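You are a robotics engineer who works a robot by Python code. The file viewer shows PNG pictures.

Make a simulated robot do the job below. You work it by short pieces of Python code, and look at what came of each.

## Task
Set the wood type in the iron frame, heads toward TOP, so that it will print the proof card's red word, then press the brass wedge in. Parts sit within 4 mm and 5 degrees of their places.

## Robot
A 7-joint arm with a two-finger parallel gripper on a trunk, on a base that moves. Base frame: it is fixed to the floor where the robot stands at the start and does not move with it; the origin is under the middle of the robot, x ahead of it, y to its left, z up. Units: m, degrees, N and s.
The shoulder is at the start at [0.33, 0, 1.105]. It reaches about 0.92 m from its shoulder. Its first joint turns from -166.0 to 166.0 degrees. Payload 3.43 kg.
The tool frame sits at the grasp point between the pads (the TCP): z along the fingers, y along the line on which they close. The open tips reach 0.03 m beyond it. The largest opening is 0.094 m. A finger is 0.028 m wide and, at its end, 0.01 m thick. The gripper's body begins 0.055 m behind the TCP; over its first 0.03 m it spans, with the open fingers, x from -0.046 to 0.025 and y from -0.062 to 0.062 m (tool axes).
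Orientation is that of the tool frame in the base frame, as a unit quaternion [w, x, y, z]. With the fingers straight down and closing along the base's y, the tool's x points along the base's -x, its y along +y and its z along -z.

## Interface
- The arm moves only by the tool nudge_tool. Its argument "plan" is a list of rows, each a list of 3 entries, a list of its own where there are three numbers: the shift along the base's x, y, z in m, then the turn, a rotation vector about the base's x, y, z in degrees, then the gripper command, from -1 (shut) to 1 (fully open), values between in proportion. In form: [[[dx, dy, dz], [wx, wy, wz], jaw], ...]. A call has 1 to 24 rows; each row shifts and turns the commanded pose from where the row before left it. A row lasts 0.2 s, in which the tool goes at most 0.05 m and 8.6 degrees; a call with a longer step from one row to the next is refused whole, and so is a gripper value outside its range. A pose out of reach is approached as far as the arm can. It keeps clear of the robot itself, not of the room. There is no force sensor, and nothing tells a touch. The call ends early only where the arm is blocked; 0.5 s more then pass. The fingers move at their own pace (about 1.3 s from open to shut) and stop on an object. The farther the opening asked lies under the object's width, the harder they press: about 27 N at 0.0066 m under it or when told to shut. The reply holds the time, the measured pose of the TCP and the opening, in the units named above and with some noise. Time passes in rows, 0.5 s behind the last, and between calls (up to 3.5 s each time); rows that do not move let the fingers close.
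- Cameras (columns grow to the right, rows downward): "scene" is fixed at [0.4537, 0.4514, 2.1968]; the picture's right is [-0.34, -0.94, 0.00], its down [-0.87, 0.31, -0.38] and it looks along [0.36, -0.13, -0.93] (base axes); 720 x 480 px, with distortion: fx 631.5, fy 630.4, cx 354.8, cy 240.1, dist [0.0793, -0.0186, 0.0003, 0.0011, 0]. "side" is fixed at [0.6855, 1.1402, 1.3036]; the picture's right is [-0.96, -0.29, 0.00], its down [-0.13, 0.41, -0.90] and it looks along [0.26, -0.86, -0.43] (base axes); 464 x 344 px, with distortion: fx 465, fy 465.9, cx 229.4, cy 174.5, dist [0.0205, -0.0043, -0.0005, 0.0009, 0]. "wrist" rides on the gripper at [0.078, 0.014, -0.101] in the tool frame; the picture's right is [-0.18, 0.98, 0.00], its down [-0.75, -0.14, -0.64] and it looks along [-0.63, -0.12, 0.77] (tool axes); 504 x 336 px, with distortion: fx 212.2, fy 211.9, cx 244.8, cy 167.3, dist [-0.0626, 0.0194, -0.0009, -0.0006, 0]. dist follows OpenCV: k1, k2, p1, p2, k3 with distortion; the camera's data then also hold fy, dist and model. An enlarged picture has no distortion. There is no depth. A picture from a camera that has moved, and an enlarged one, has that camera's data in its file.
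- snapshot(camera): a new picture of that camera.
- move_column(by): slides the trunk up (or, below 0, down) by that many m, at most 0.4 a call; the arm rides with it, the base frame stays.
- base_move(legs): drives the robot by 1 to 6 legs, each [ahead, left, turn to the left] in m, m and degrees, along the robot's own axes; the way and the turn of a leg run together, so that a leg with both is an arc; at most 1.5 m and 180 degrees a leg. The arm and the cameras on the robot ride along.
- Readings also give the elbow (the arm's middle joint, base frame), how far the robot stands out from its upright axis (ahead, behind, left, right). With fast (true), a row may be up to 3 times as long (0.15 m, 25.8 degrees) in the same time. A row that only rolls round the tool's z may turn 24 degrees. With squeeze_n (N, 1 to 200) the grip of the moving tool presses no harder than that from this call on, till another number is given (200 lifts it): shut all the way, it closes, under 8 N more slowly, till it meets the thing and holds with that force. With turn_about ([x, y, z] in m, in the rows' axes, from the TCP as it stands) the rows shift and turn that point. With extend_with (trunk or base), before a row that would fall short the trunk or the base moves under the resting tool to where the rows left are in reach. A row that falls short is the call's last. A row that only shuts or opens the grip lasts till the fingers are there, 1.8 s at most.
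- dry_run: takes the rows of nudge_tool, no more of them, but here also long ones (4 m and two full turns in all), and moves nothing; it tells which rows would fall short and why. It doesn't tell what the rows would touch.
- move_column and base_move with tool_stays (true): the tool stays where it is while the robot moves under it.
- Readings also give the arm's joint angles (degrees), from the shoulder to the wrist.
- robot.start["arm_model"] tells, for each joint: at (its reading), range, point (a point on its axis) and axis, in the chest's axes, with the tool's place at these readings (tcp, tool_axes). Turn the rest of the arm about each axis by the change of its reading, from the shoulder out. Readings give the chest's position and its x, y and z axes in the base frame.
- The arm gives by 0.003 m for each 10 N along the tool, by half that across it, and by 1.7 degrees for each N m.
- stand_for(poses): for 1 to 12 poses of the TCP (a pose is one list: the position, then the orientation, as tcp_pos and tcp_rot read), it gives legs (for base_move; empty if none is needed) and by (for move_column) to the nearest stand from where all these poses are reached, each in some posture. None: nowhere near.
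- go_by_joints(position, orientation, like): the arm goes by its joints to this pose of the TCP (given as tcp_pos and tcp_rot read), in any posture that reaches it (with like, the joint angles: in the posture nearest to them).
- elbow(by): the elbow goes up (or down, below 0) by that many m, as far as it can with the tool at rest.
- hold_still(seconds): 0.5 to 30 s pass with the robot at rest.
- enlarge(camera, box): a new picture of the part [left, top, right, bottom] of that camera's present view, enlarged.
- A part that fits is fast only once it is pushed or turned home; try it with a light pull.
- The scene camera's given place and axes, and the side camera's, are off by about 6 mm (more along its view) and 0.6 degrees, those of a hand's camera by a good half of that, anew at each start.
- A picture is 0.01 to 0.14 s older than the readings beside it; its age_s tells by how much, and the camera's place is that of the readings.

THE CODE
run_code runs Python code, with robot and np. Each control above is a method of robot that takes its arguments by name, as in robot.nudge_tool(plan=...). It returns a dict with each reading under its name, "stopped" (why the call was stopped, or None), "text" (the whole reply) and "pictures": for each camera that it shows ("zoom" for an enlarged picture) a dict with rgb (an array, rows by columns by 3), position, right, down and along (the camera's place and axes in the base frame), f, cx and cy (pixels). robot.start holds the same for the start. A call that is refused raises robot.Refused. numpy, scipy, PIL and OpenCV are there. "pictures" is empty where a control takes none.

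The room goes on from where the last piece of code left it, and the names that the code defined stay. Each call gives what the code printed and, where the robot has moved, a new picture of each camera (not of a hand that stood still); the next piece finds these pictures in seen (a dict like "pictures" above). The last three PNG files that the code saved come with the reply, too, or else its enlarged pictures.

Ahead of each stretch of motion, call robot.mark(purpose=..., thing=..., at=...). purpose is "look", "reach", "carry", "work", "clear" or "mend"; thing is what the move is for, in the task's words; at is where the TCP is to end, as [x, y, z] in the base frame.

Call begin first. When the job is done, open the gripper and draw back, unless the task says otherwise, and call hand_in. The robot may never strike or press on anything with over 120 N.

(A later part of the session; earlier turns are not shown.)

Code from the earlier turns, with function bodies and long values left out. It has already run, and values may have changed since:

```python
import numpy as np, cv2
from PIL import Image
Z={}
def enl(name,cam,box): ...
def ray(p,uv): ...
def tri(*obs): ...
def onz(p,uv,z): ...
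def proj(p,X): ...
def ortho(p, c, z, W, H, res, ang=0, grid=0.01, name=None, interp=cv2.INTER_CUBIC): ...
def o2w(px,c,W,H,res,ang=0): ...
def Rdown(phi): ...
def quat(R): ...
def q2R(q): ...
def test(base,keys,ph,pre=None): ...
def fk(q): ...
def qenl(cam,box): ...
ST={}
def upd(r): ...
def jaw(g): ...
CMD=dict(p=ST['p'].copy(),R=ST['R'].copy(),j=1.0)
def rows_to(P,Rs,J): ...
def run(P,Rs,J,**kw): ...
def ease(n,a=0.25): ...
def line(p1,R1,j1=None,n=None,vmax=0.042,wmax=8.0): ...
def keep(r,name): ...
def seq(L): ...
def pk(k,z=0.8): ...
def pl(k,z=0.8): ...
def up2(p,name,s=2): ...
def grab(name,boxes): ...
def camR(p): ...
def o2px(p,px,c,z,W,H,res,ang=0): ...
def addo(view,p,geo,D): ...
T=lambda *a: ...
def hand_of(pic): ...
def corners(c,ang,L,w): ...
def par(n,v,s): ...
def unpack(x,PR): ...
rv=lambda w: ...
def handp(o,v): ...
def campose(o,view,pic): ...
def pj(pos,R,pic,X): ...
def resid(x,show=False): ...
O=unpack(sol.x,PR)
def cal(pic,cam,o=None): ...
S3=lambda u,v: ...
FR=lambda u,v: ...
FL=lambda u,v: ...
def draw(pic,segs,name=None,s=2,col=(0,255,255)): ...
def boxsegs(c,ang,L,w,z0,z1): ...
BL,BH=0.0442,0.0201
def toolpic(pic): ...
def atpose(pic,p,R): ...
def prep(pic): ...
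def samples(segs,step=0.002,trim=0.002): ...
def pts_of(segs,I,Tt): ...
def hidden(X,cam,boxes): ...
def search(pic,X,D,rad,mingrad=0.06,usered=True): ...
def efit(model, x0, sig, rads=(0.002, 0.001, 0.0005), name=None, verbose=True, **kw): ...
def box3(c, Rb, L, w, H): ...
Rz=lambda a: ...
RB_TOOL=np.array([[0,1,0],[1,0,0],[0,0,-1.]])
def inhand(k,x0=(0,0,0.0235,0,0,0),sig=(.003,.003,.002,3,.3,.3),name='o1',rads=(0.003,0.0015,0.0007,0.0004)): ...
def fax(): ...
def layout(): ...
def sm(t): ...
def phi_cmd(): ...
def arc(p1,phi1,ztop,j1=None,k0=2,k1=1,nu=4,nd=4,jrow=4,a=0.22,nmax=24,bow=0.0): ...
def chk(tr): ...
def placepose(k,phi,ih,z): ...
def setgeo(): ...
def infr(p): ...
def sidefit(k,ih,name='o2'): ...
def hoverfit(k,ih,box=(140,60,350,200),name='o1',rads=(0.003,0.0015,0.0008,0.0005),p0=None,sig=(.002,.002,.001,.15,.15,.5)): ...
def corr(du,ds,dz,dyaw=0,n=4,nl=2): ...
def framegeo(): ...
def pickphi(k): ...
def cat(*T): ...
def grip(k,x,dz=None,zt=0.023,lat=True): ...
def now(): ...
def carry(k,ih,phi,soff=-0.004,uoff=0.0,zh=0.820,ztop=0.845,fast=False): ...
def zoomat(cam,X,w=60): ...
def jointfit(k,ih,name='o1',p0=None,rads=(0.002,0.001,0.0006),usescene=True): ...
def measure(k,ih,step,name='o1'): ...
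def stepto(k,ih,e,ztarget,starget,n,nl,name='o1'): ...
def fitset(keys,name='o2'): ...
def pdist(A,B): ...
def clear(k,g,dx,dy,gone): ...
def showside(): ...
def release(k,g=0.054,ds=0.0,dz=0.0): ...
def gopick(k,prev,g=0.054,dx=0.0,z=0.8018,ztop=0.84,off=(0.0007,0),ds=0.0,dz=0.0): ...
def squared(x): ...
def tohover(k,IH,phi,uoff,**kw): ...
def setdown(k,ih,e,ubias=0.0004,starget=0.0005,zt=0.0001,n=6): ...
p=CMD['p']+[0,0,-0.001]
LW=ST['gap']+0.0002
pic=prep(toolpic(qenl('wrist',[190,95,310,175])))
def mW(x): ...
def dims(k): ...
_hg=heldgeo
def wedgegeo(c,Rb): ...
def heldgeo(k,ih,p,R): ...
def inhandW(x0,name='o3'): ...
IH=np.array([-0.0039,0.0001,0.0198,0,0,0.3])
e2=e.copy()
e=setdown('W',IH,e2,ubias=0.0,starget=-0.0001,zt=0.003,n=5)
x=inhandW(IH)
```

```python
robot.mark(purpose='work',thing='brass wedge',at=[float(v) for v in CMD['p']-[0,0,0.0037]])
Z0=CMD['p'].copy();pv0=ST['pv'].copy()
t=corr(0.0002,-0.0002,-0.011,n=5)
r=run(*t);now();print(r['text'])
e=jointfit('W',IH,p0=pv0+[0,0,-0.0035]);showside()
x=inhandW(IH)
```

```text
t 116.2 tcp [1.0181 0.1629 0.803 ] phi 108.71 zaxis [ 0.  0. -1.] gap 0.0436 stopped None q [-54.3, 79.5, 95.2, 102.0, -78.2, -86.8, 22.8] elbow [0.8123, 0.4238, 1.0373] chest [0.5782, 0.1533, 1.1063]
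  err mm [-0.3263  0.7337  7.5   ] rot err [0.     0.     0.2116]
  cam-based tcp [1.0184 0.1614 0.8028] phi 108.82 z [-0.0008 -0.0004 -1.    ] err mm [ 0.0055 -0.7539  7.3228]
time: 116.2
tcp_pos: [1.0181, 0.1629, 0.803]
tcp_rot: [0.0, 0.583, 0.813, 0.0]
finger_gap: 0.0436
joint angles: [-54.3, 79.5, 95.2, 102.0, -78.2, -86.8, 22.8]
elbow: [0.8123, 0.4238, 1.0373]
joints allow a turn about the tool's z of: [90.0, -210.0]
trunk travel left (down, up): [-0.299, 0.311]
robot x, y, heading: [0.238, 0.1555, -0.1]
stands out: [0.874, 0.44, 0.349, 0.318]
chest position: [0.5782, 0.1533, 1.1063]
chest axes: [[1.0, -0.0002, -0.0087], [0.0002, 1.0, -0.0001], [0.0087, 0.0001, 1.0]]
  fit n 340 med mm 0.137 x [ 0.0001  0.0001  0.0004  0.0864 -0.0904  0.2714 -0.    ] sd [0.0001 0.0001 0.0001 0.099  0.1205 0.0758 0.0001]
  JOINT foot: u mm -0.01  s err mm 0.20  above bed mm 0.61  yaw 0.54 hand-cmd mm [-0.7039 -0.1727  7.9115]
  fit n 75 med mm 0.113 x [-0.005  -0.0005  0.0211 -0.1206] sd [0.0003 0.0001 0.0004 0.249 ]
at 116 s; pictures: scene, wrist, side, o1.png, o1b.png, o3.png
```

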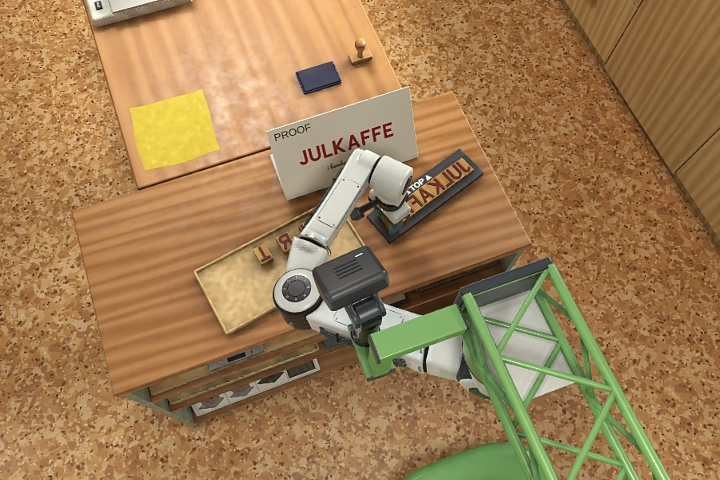

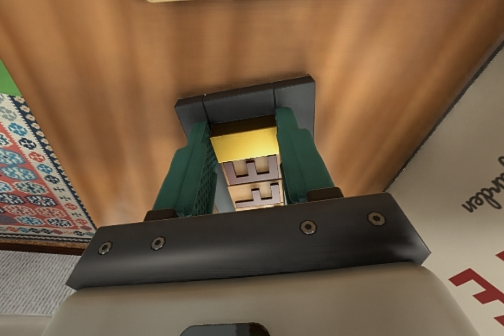

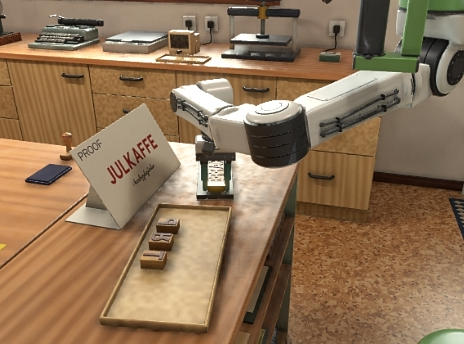

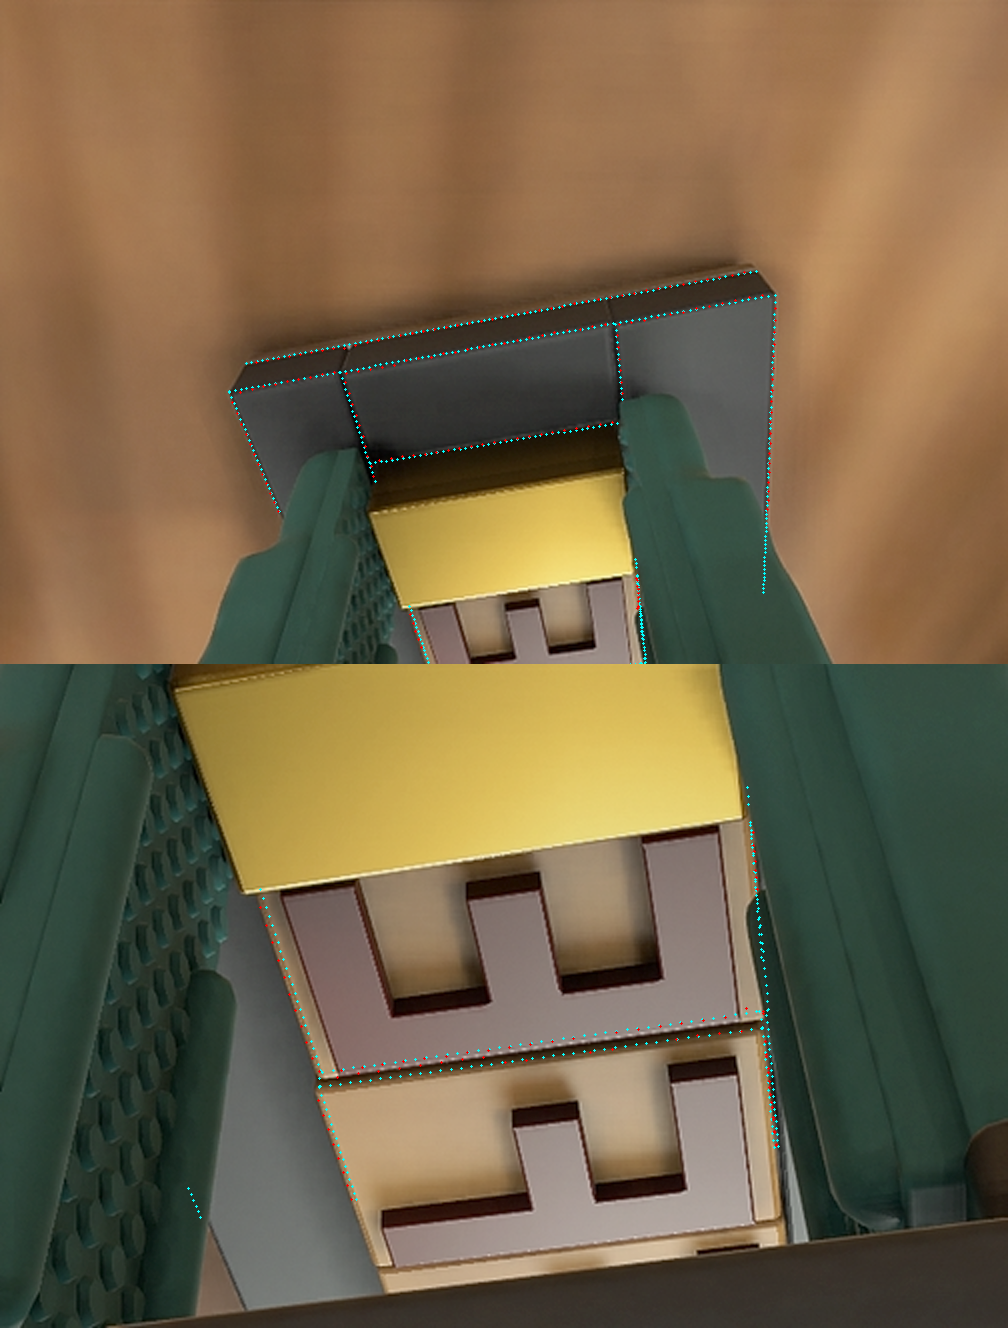

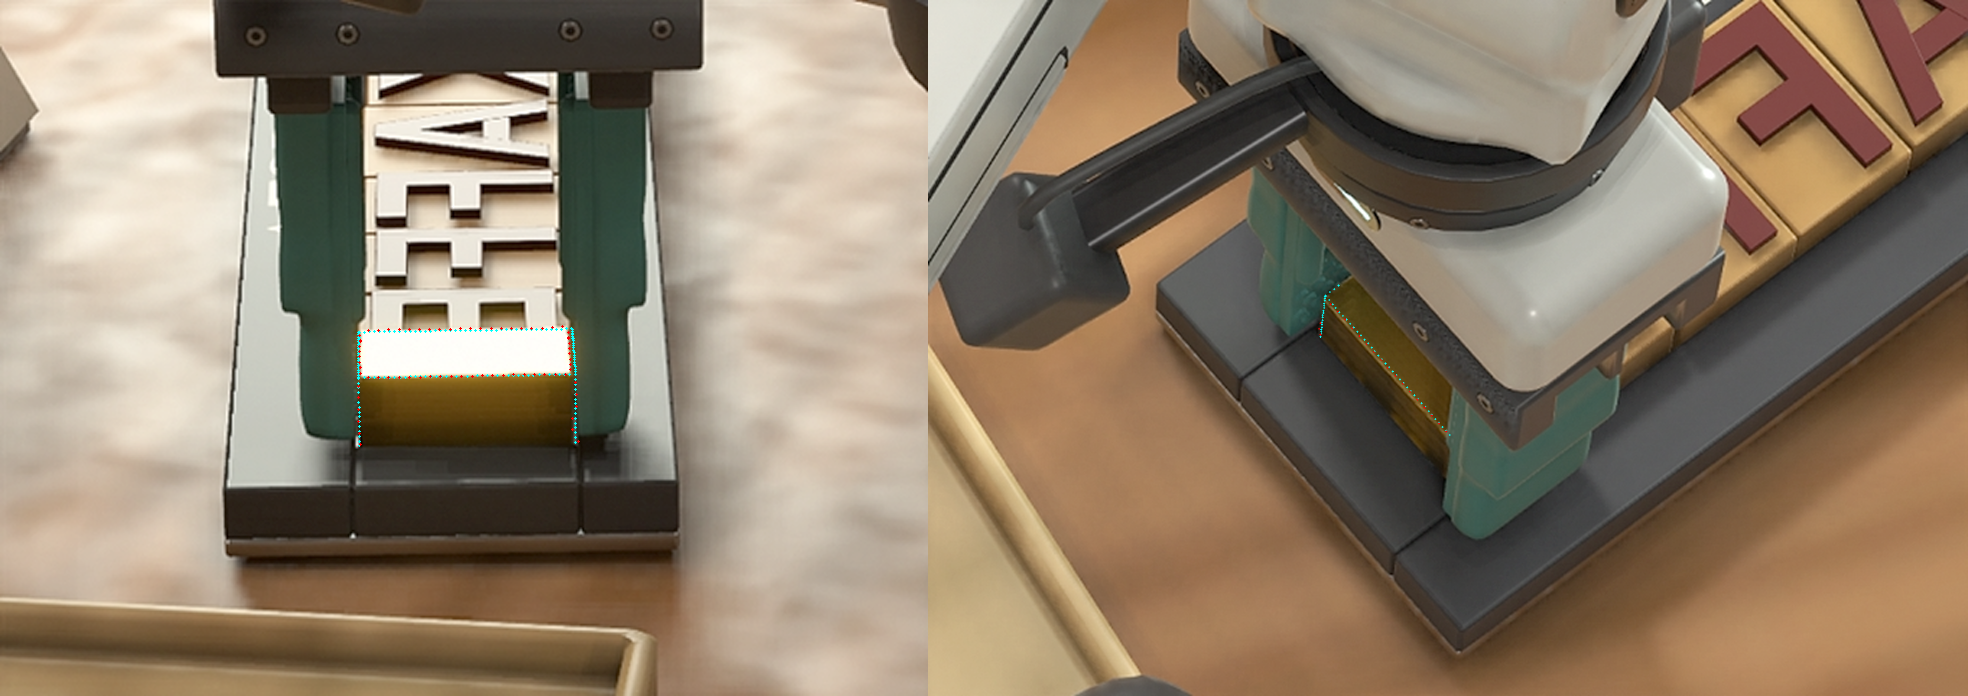

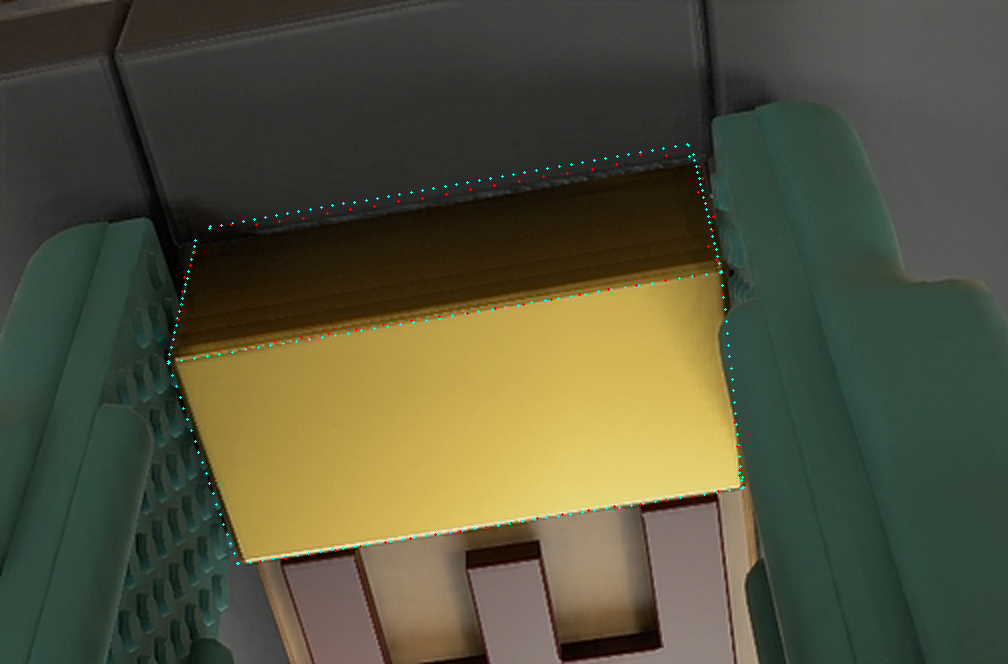

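```python
robot.mark(purpose='work',thing='brass wedge',at=[float(v) for v in ST['pm']])
pv1=ST['pv'].copy();Z['before']=qenl('side',[177,160,254,218])
r=run(*corr(0,0,0.0079+0.003,n=4));now()
e=jointfit('W',IH,p0=pv1+[0,0,0.001]);showside()
Z['after']=qenl('side',[177,160,254,218])
Image.fromarray(np.hstack([cv2.resize(Z[k]['rgb'],None,fx=2,fy=2,interpolation=cv2.INTER_CUBIC) for k in('before','after')])).save('o3.png')
```

```text
t 117.2 tcp [1.0181 0.1629 0.803 ] phi 108.71 zaxis [ 0.0016 -0.0012 -1.    ] gap 0.0436 stopped None q [-54.4, 79.4, 95.1, 102.2, -78.2, -86.9, 22.7] elbow [0.8109, 0.427, 1.0365] chest [0.5798, 0.1518, 1.1054]
  err mm [-0.3263  0.7337 -3.4   ] rot err [-0.0669 -0.093   0.2116]
  cam-based tcp [1.0185 0.1614 0.8029] phi 108.81 z [-0.0008 -0.0012 -1.    ] err mm [ 0.0867 -0.7325 -3.5183]
  fit n 341 med mm 0.142 x [-0.      0.     -0.001   0.1197 -0.0594  0.282  -0.    ] sd [0.0001 0.0001 0.0001 0.1001 0.1204 0.0755 0.0001]
  JOINT foot: u mm -0.01  s err mm 0.21  above bed mm 0.62  yaw 0.54 hand-cmd mm [-0.7142 -0.1602 -2.9761]
at 117 s; pictures: scene, wrist, side, o1.png, o1b.png, o3.png
```

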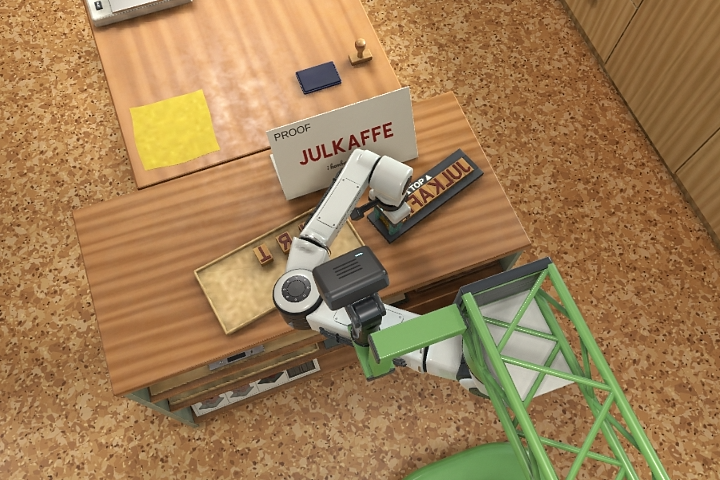

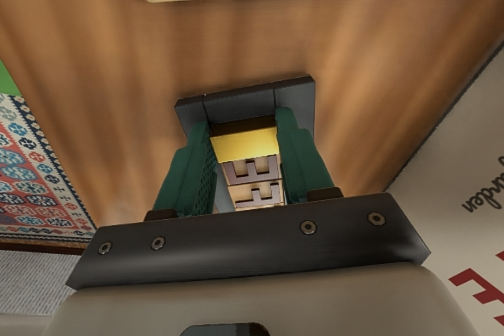

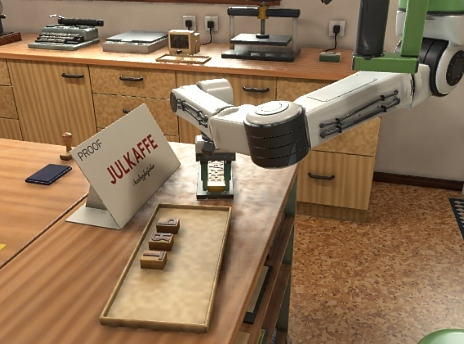

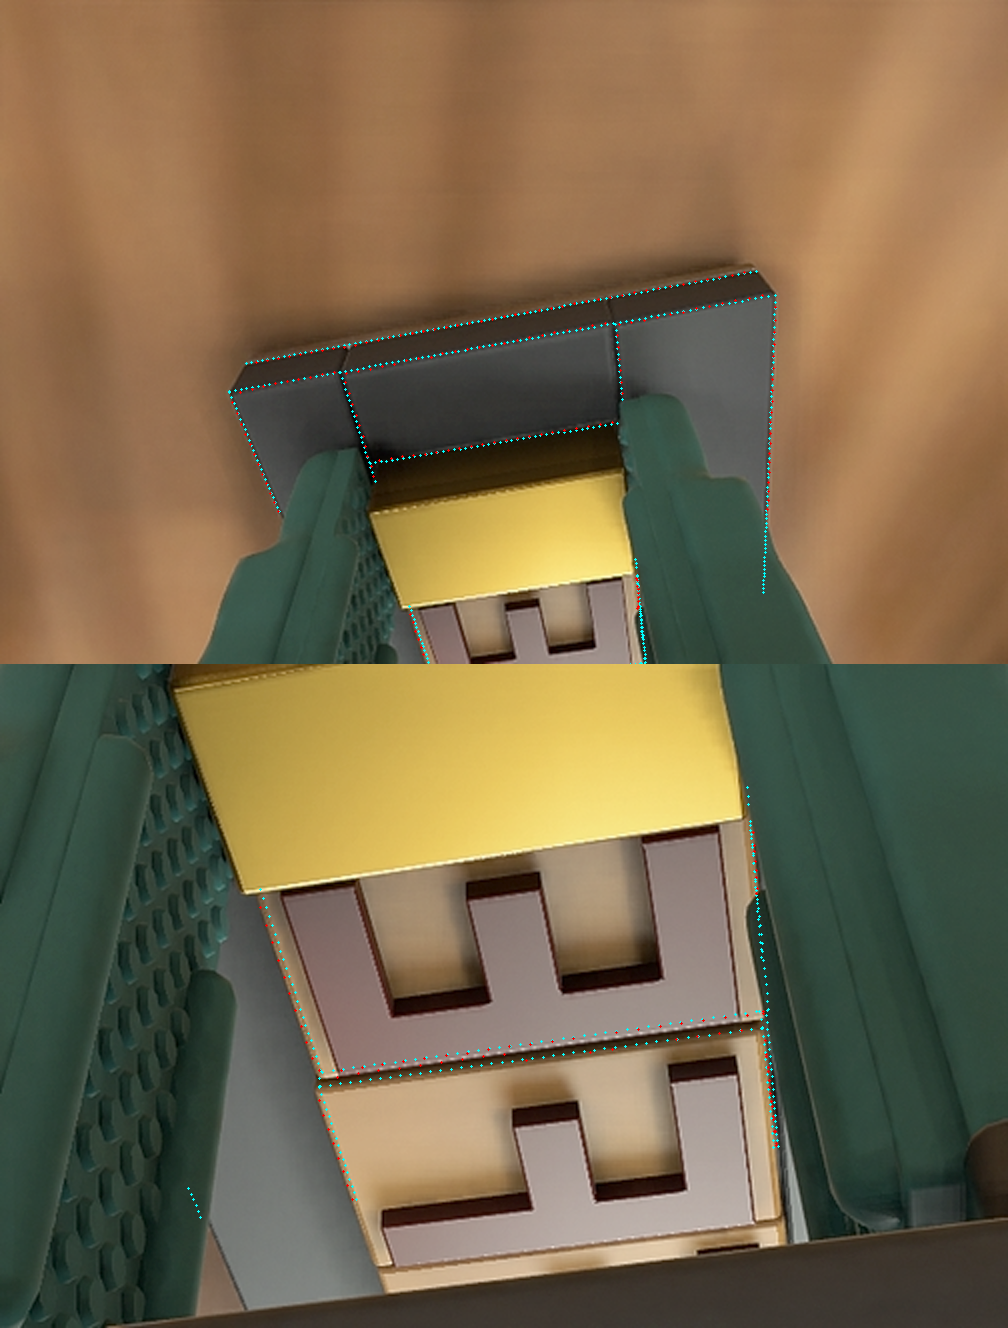

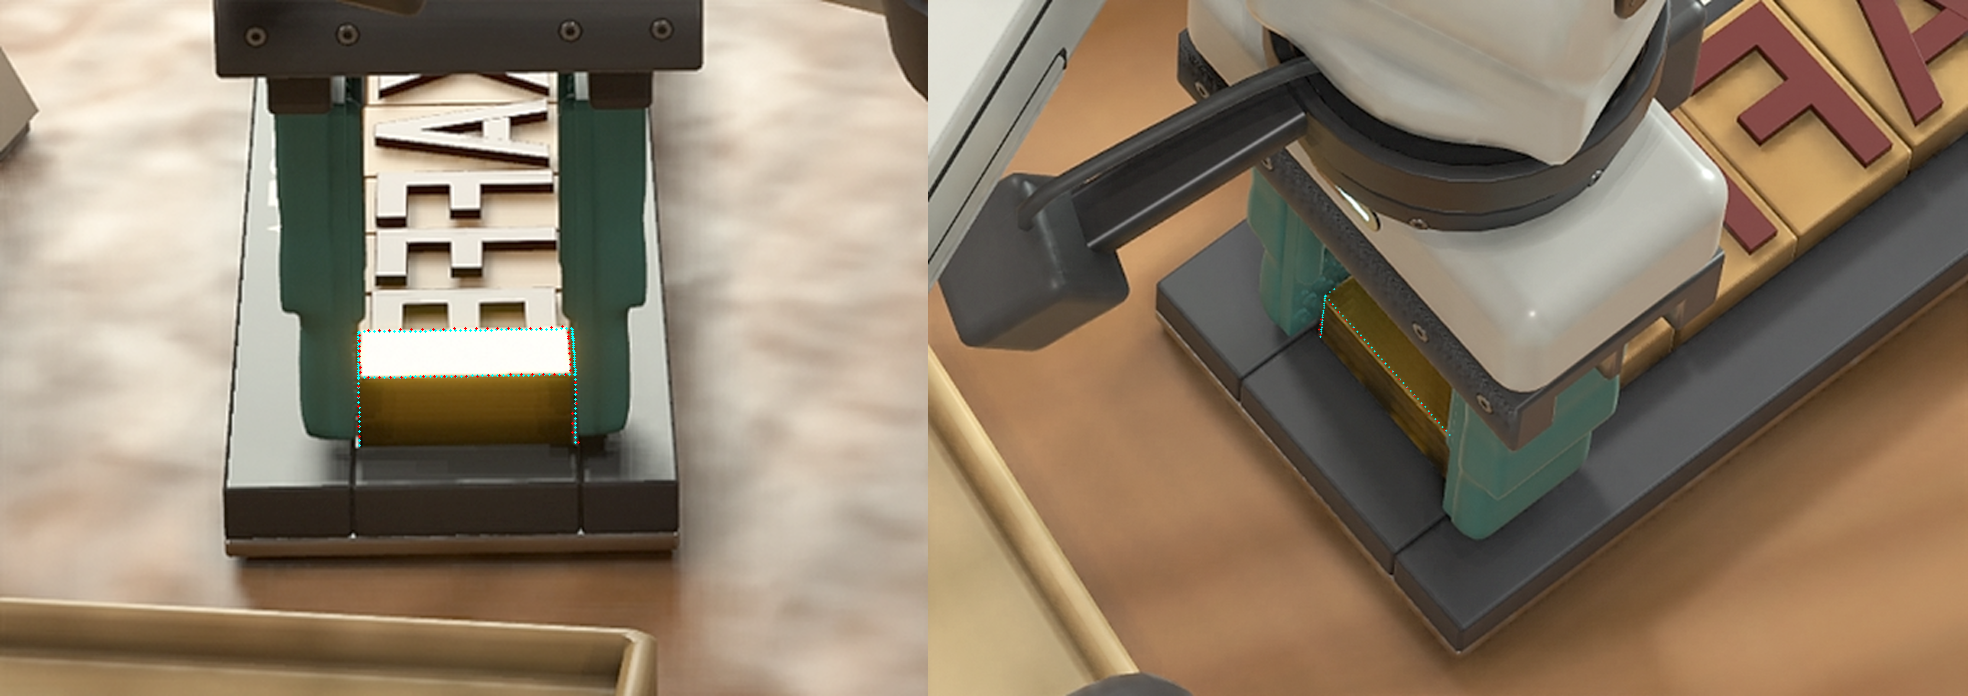

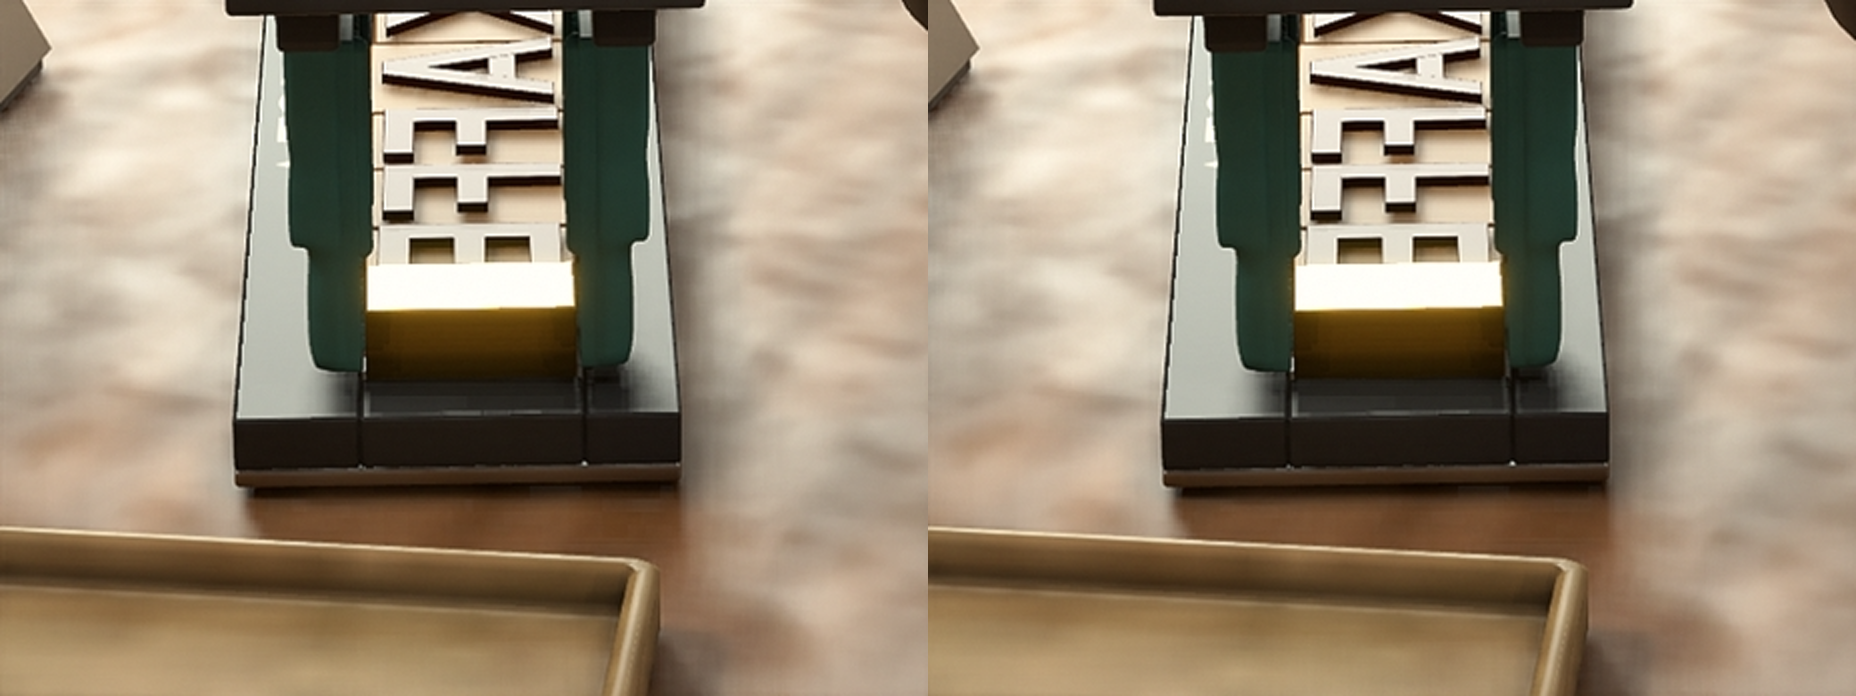

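```python
r=run(*corr(0,0,0.002,n=2));now()
e=jointfit('W',IH,p0=pv1+[0,0,0.0007],name=None)
Z['after']=qenl('side',[177,160,254,218])
Image.fromarray(np.hstack([cv2.resize(Z[k]['rgb'],None,fx=2,fy=2,interpolation=cv2.INTER_CUBIC) for k in('before','after')])).save('o3.png')
```

```text
t 118.0 tcp [1.017  0.1613 0.8067] phi 108.71 zaxis [-0.0028 -0.0005 -1.    ] gap 0.0436 stopped None q [-54.2, 79.7, 94.7, 102.1, -78.7, -87.3, 22.8] elbow [0.812, 0.4233, 1.0392] chest [0.5796, 0.1519, 1.1059]
  err mm [-1.4263 -0.8663 -1.7   ] rot err [-0.026   0.1599  0.2116]
  cam-based tcp [1.0195 0.1613 0.8088] phi 108.73 z [-0.0027 -0.0018 -1.    ] err mm [ 1.0861 -0.9097  0.407 ]
  fit n 337 med mm 0.129 x [ 0.0014 -0.0004  0.0024  0.0337 -0.0324  0.056  -0.    ] sd [0.0001 0.0001 0.0001 0.1128 0.1283 0.0636 0.0001]
  JOINT foot: u mm 1.00  s err mm 1.05  above bed mm 3.74  yaw 0.28 hand-cmd mm [ 0.6932 -0.5645 -1.8546]
at 118 s; pictures: scene, wrist, side, o3.png
```

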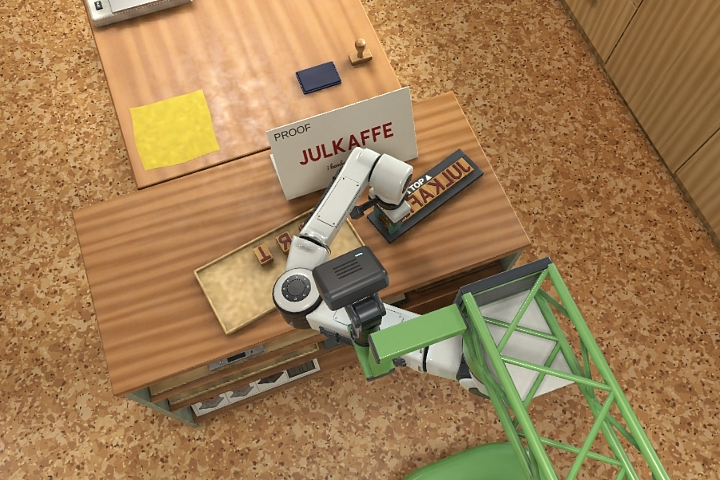

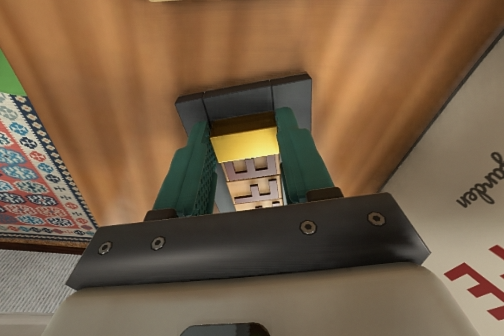

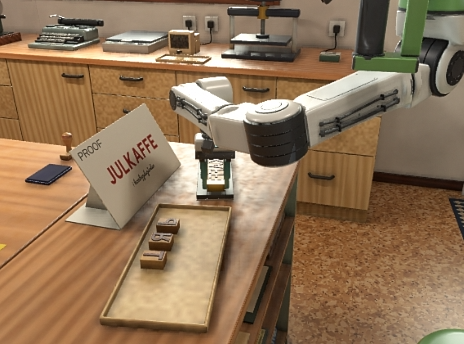

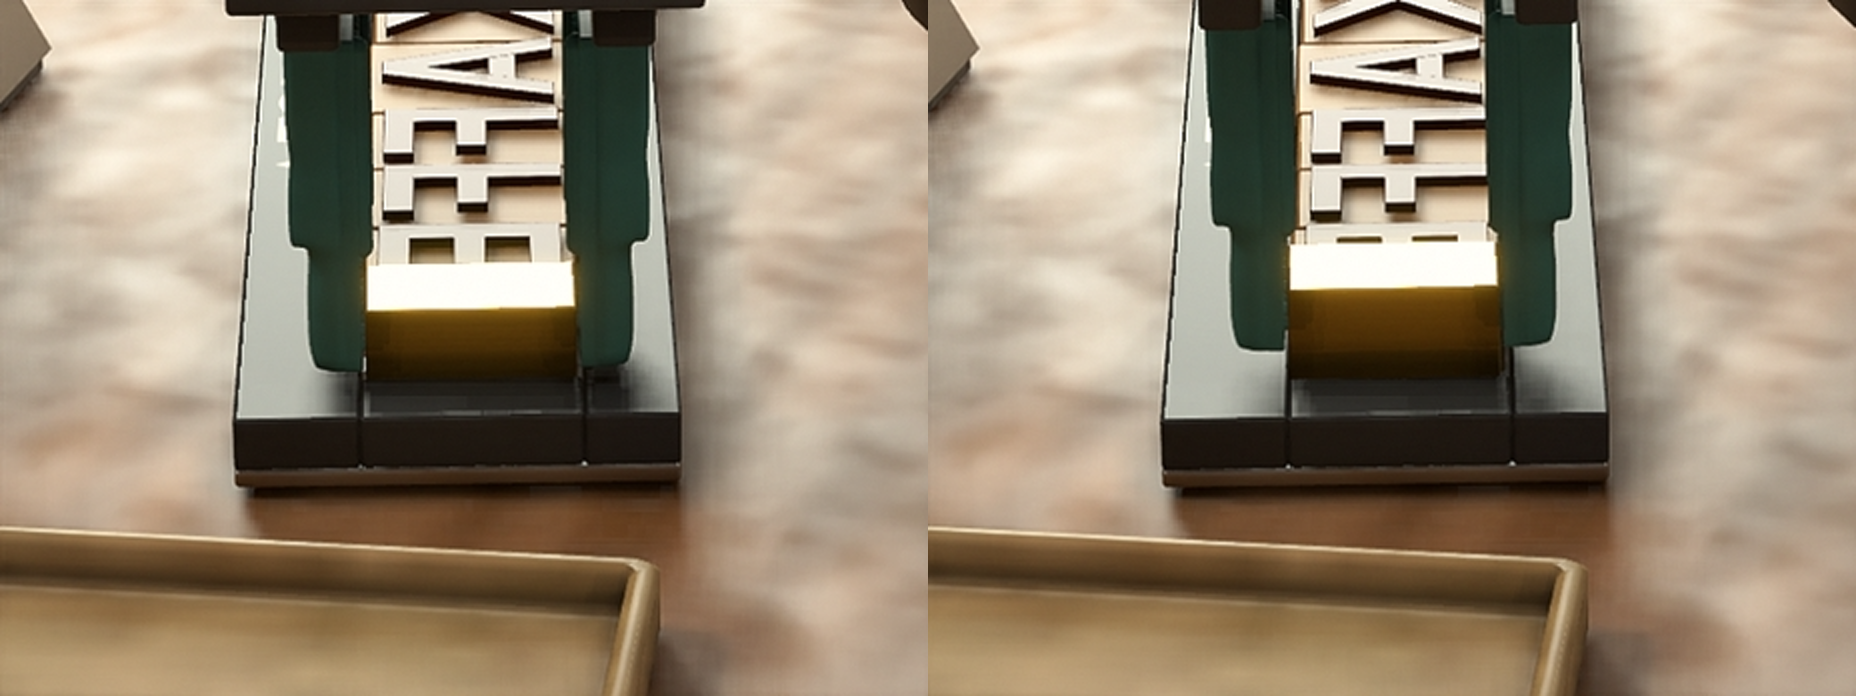

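```python
robot.mark(purpose='mend',thing='brass wedge',at=[float(v) for v in pv1])
zc=CMD['p'][2]-0.005   # commanded height at which the seated wedge is neither pushed nor pulled
r=run(*corr(-0.0006,-0.0004,zc-0.0095-CMD['p'][2],n=6,nl=2));now()
e=jointfit('W',IH,p0=pv1);showside()
Z['after']=qenl('side',[177,160,254,218])
Image.fromarray(np.hstack([cv2.resize(Z[k]['rgb'],None,fx=2,fy=2,interpolation=cv2.INTER_CUBIC) for k in('before','after')])).save('o3.png')
```

```text
t 119.2 tcp [1.0169 0.1628 0.8017] phi 108.64 zaxis [ 0.0021 -0.004  -1.    ] gap 0.0437 stopped None q [-54.5, 79.0, 95.0, 102.1, -78.0, -86.9, 23.1] elbow [0.8131, 0.4268, 1.033] chest [0.5785, 0.1525, 1.1063]
  err mm [-0.8304  0.4447  7.8   ] rot err [-0.227  -0.1191  0.1448]
  cam-based tcp [1.0185 0.1616 0.8029] phi 108.68 z [ 0.0011 -0.0043 -1.    ] err mm [ 0.8042 -0.765   8.9523]
  fit n 336 med mm 0.147 x [-0.0003  0.0004 -0.0002 -0.0826 -0.1036  0.2442 -0.    ] sd [0.0001 0.0001 0.0001 0.1154 0.1233 0.0759 0.0001]
  JOINT foot: u mm -0.17  s err mm 0.03  above bed mm 0.43  yaw 0.41 hand-cmd mm [-0.3133  0.074   9.3092]
at 119 s; pictures: scene, wrist, side, o1.png, o1b.png, o3.png
```

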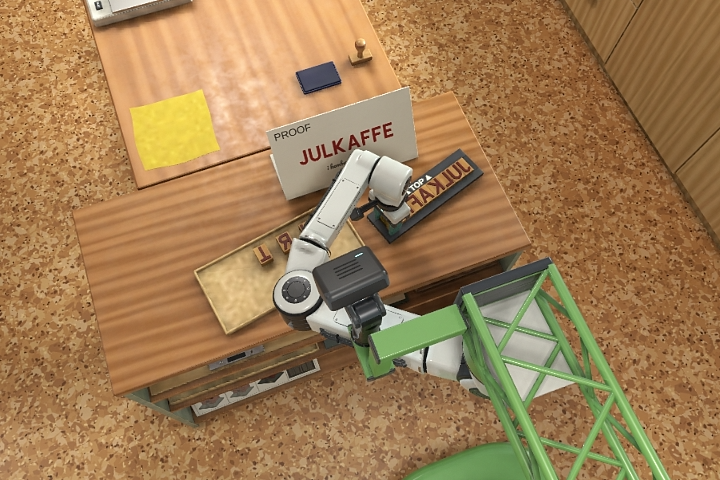

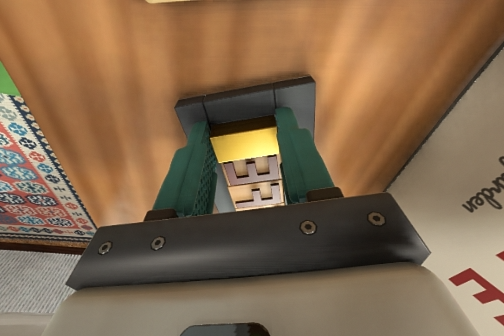

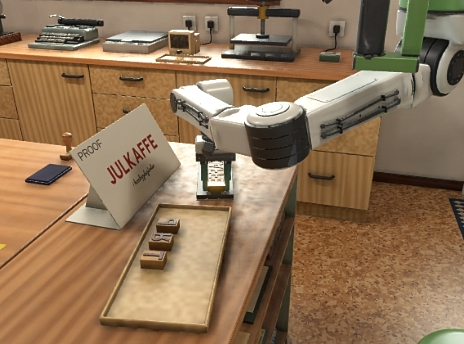

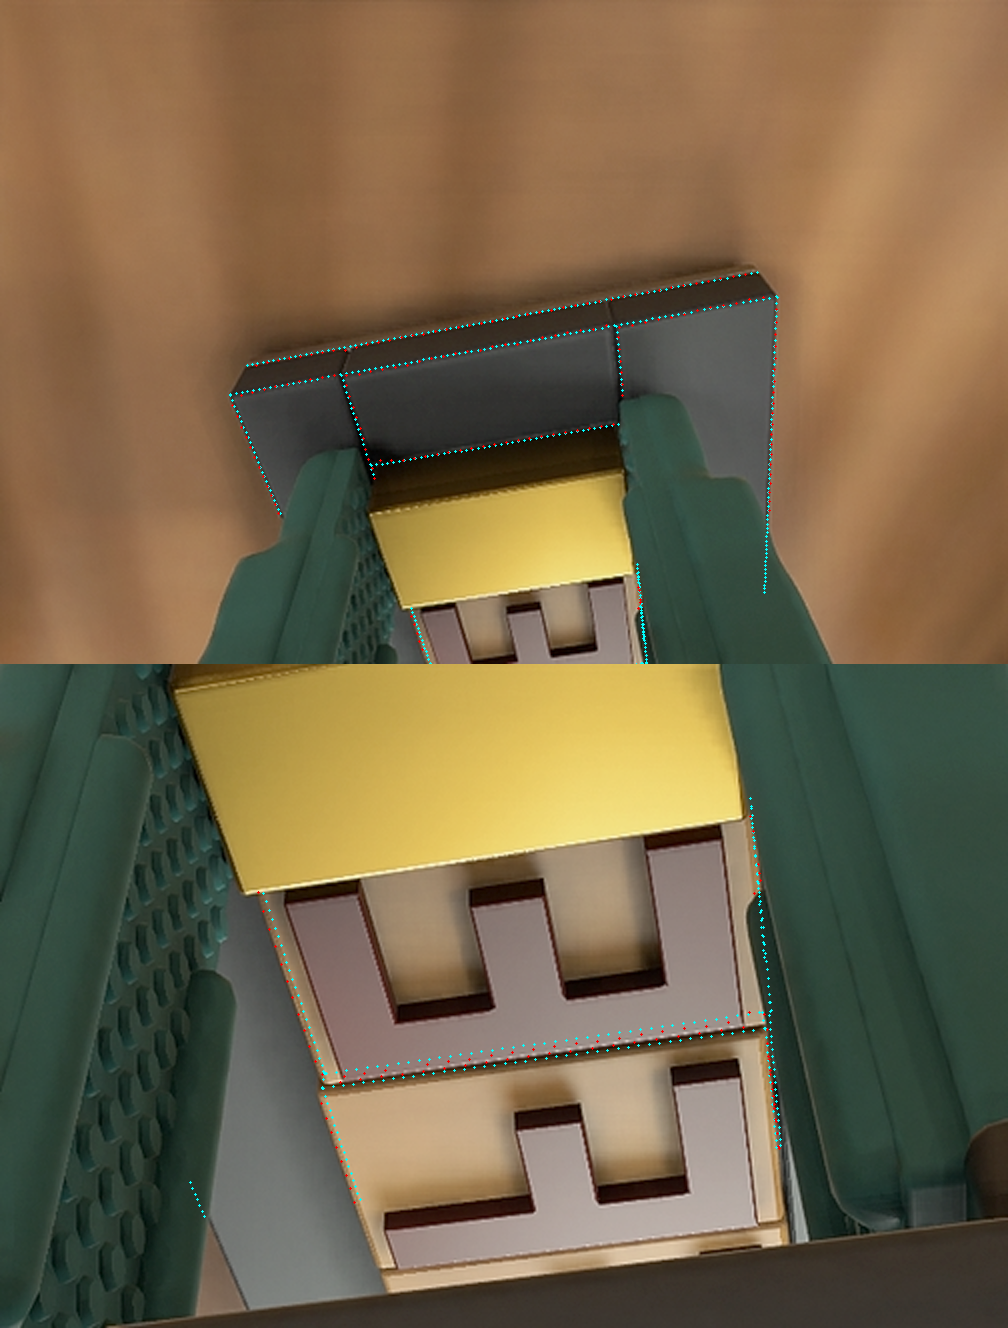

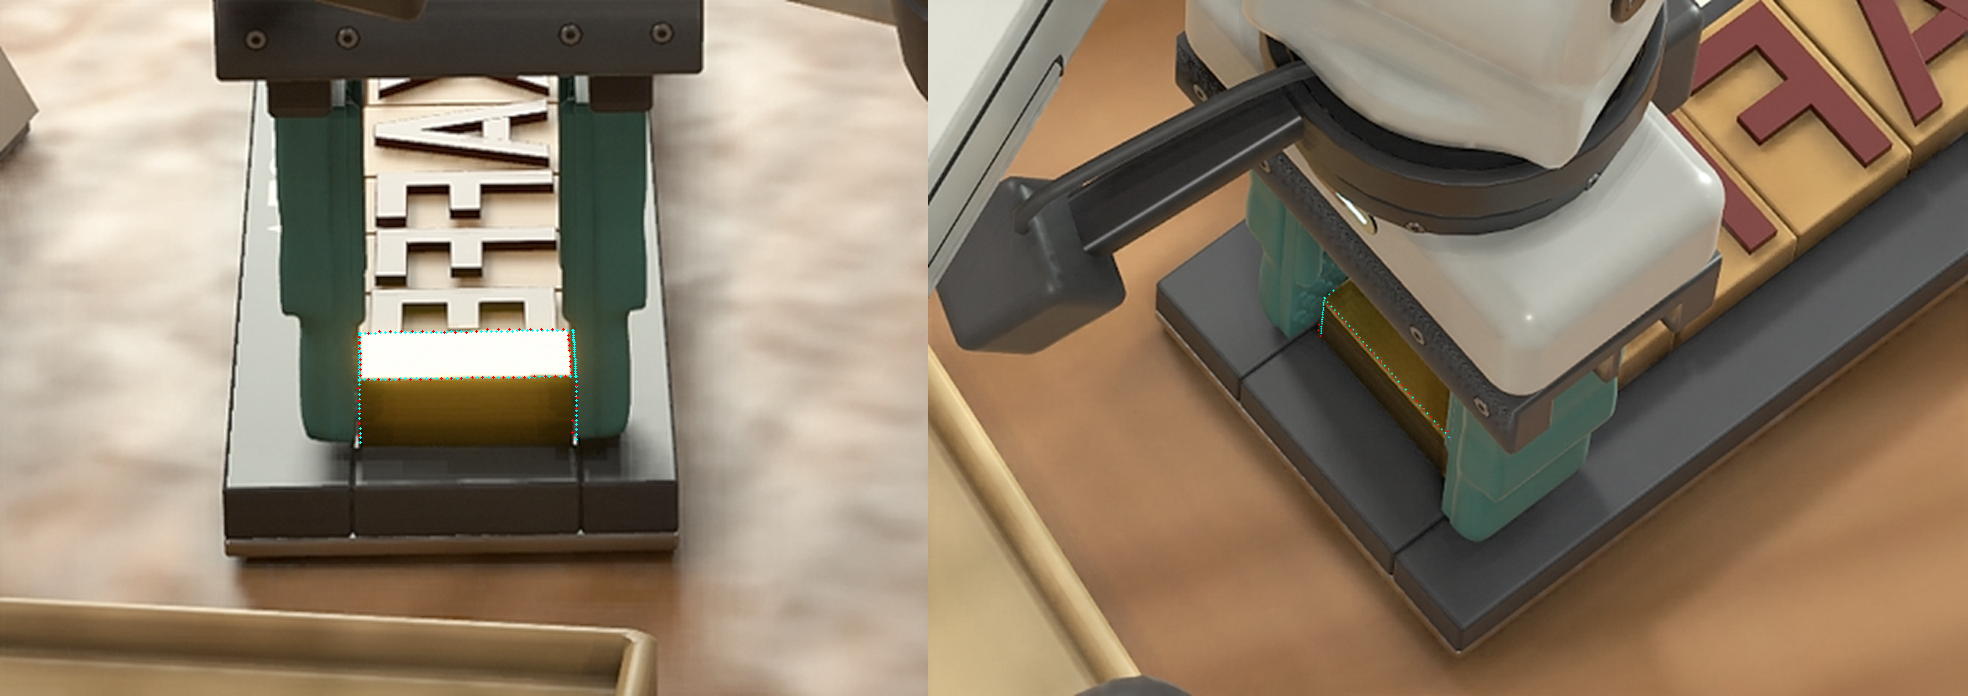

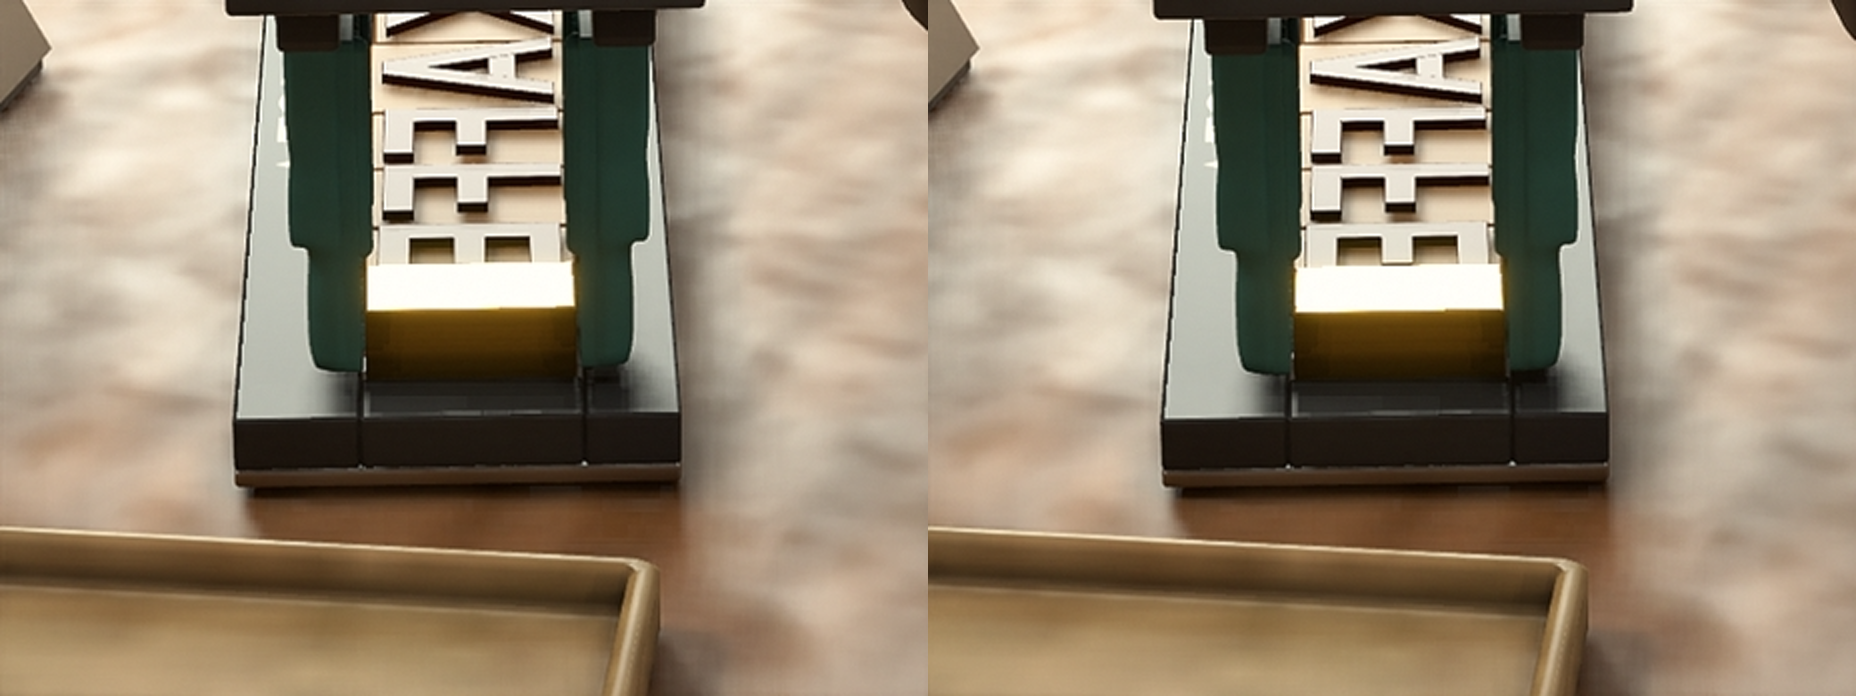

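```python
robot.mark(purpose='work',thing='brass wedge',at=[float(v) for v in ST['pv']])
pv2=ST['pv'].copy();Z['before']=Z['after']
r=run(*corr(0,0,0.0093+0.0028,n=5));now()
e=jointfit('W',IH,p0=pv2+[0,0,0.0003],name=None)
Z['after']=qenl('side',[177,160,254,218])
Image.fromarray(np.hstack([cv2.resize(Z[k]['rgb'],None,fx=2,fy=2,interpolation=cv2.INTER_CUBIC) for k in('before','after')])).save('o3.png')
```

```text
t 120.5 tcp [1.017  0.1635 0.8053] phi 108.64 zaxis [ 0.0009 -0.0056 -1.    ] gap 0.0435 stopped None q [-54.4, 80.8, 95.2, 102.4, -79.7, -86.4, 22.7] elbow [0.8128, 0.4279, 1.0383] chest [0.5791, 0.1531, 1.1008]
  err mm [-0.7304  1.1447 -0.7   ] rot err [-0.32   -0.0521  0.1448]
  cam-based tcp [1.0184 0.1622 0.8048] phi 108.63 z [-0.0013 -0.0038 -1.    ] err mm [ 0.6879 -0.1296 -1.2121]
  fit n 349 med mm 0.162 x [ 0.0005 -0.0001  0.0015  0.0953 -0.1218  0.3583 -0.0001] sd [0.0001 0.0001 0.0001 0.1118 0.1214 0.0718 0.0001]
  JOINT foot: u mm 0.21  s err mm 0.14  above bed mm 2.26  yaw 0.49 hand-cmd mm [ 0.1496 -0.0317 -0.9564]
at 121 s; pictures: scene, wrist, side, o3.png
```

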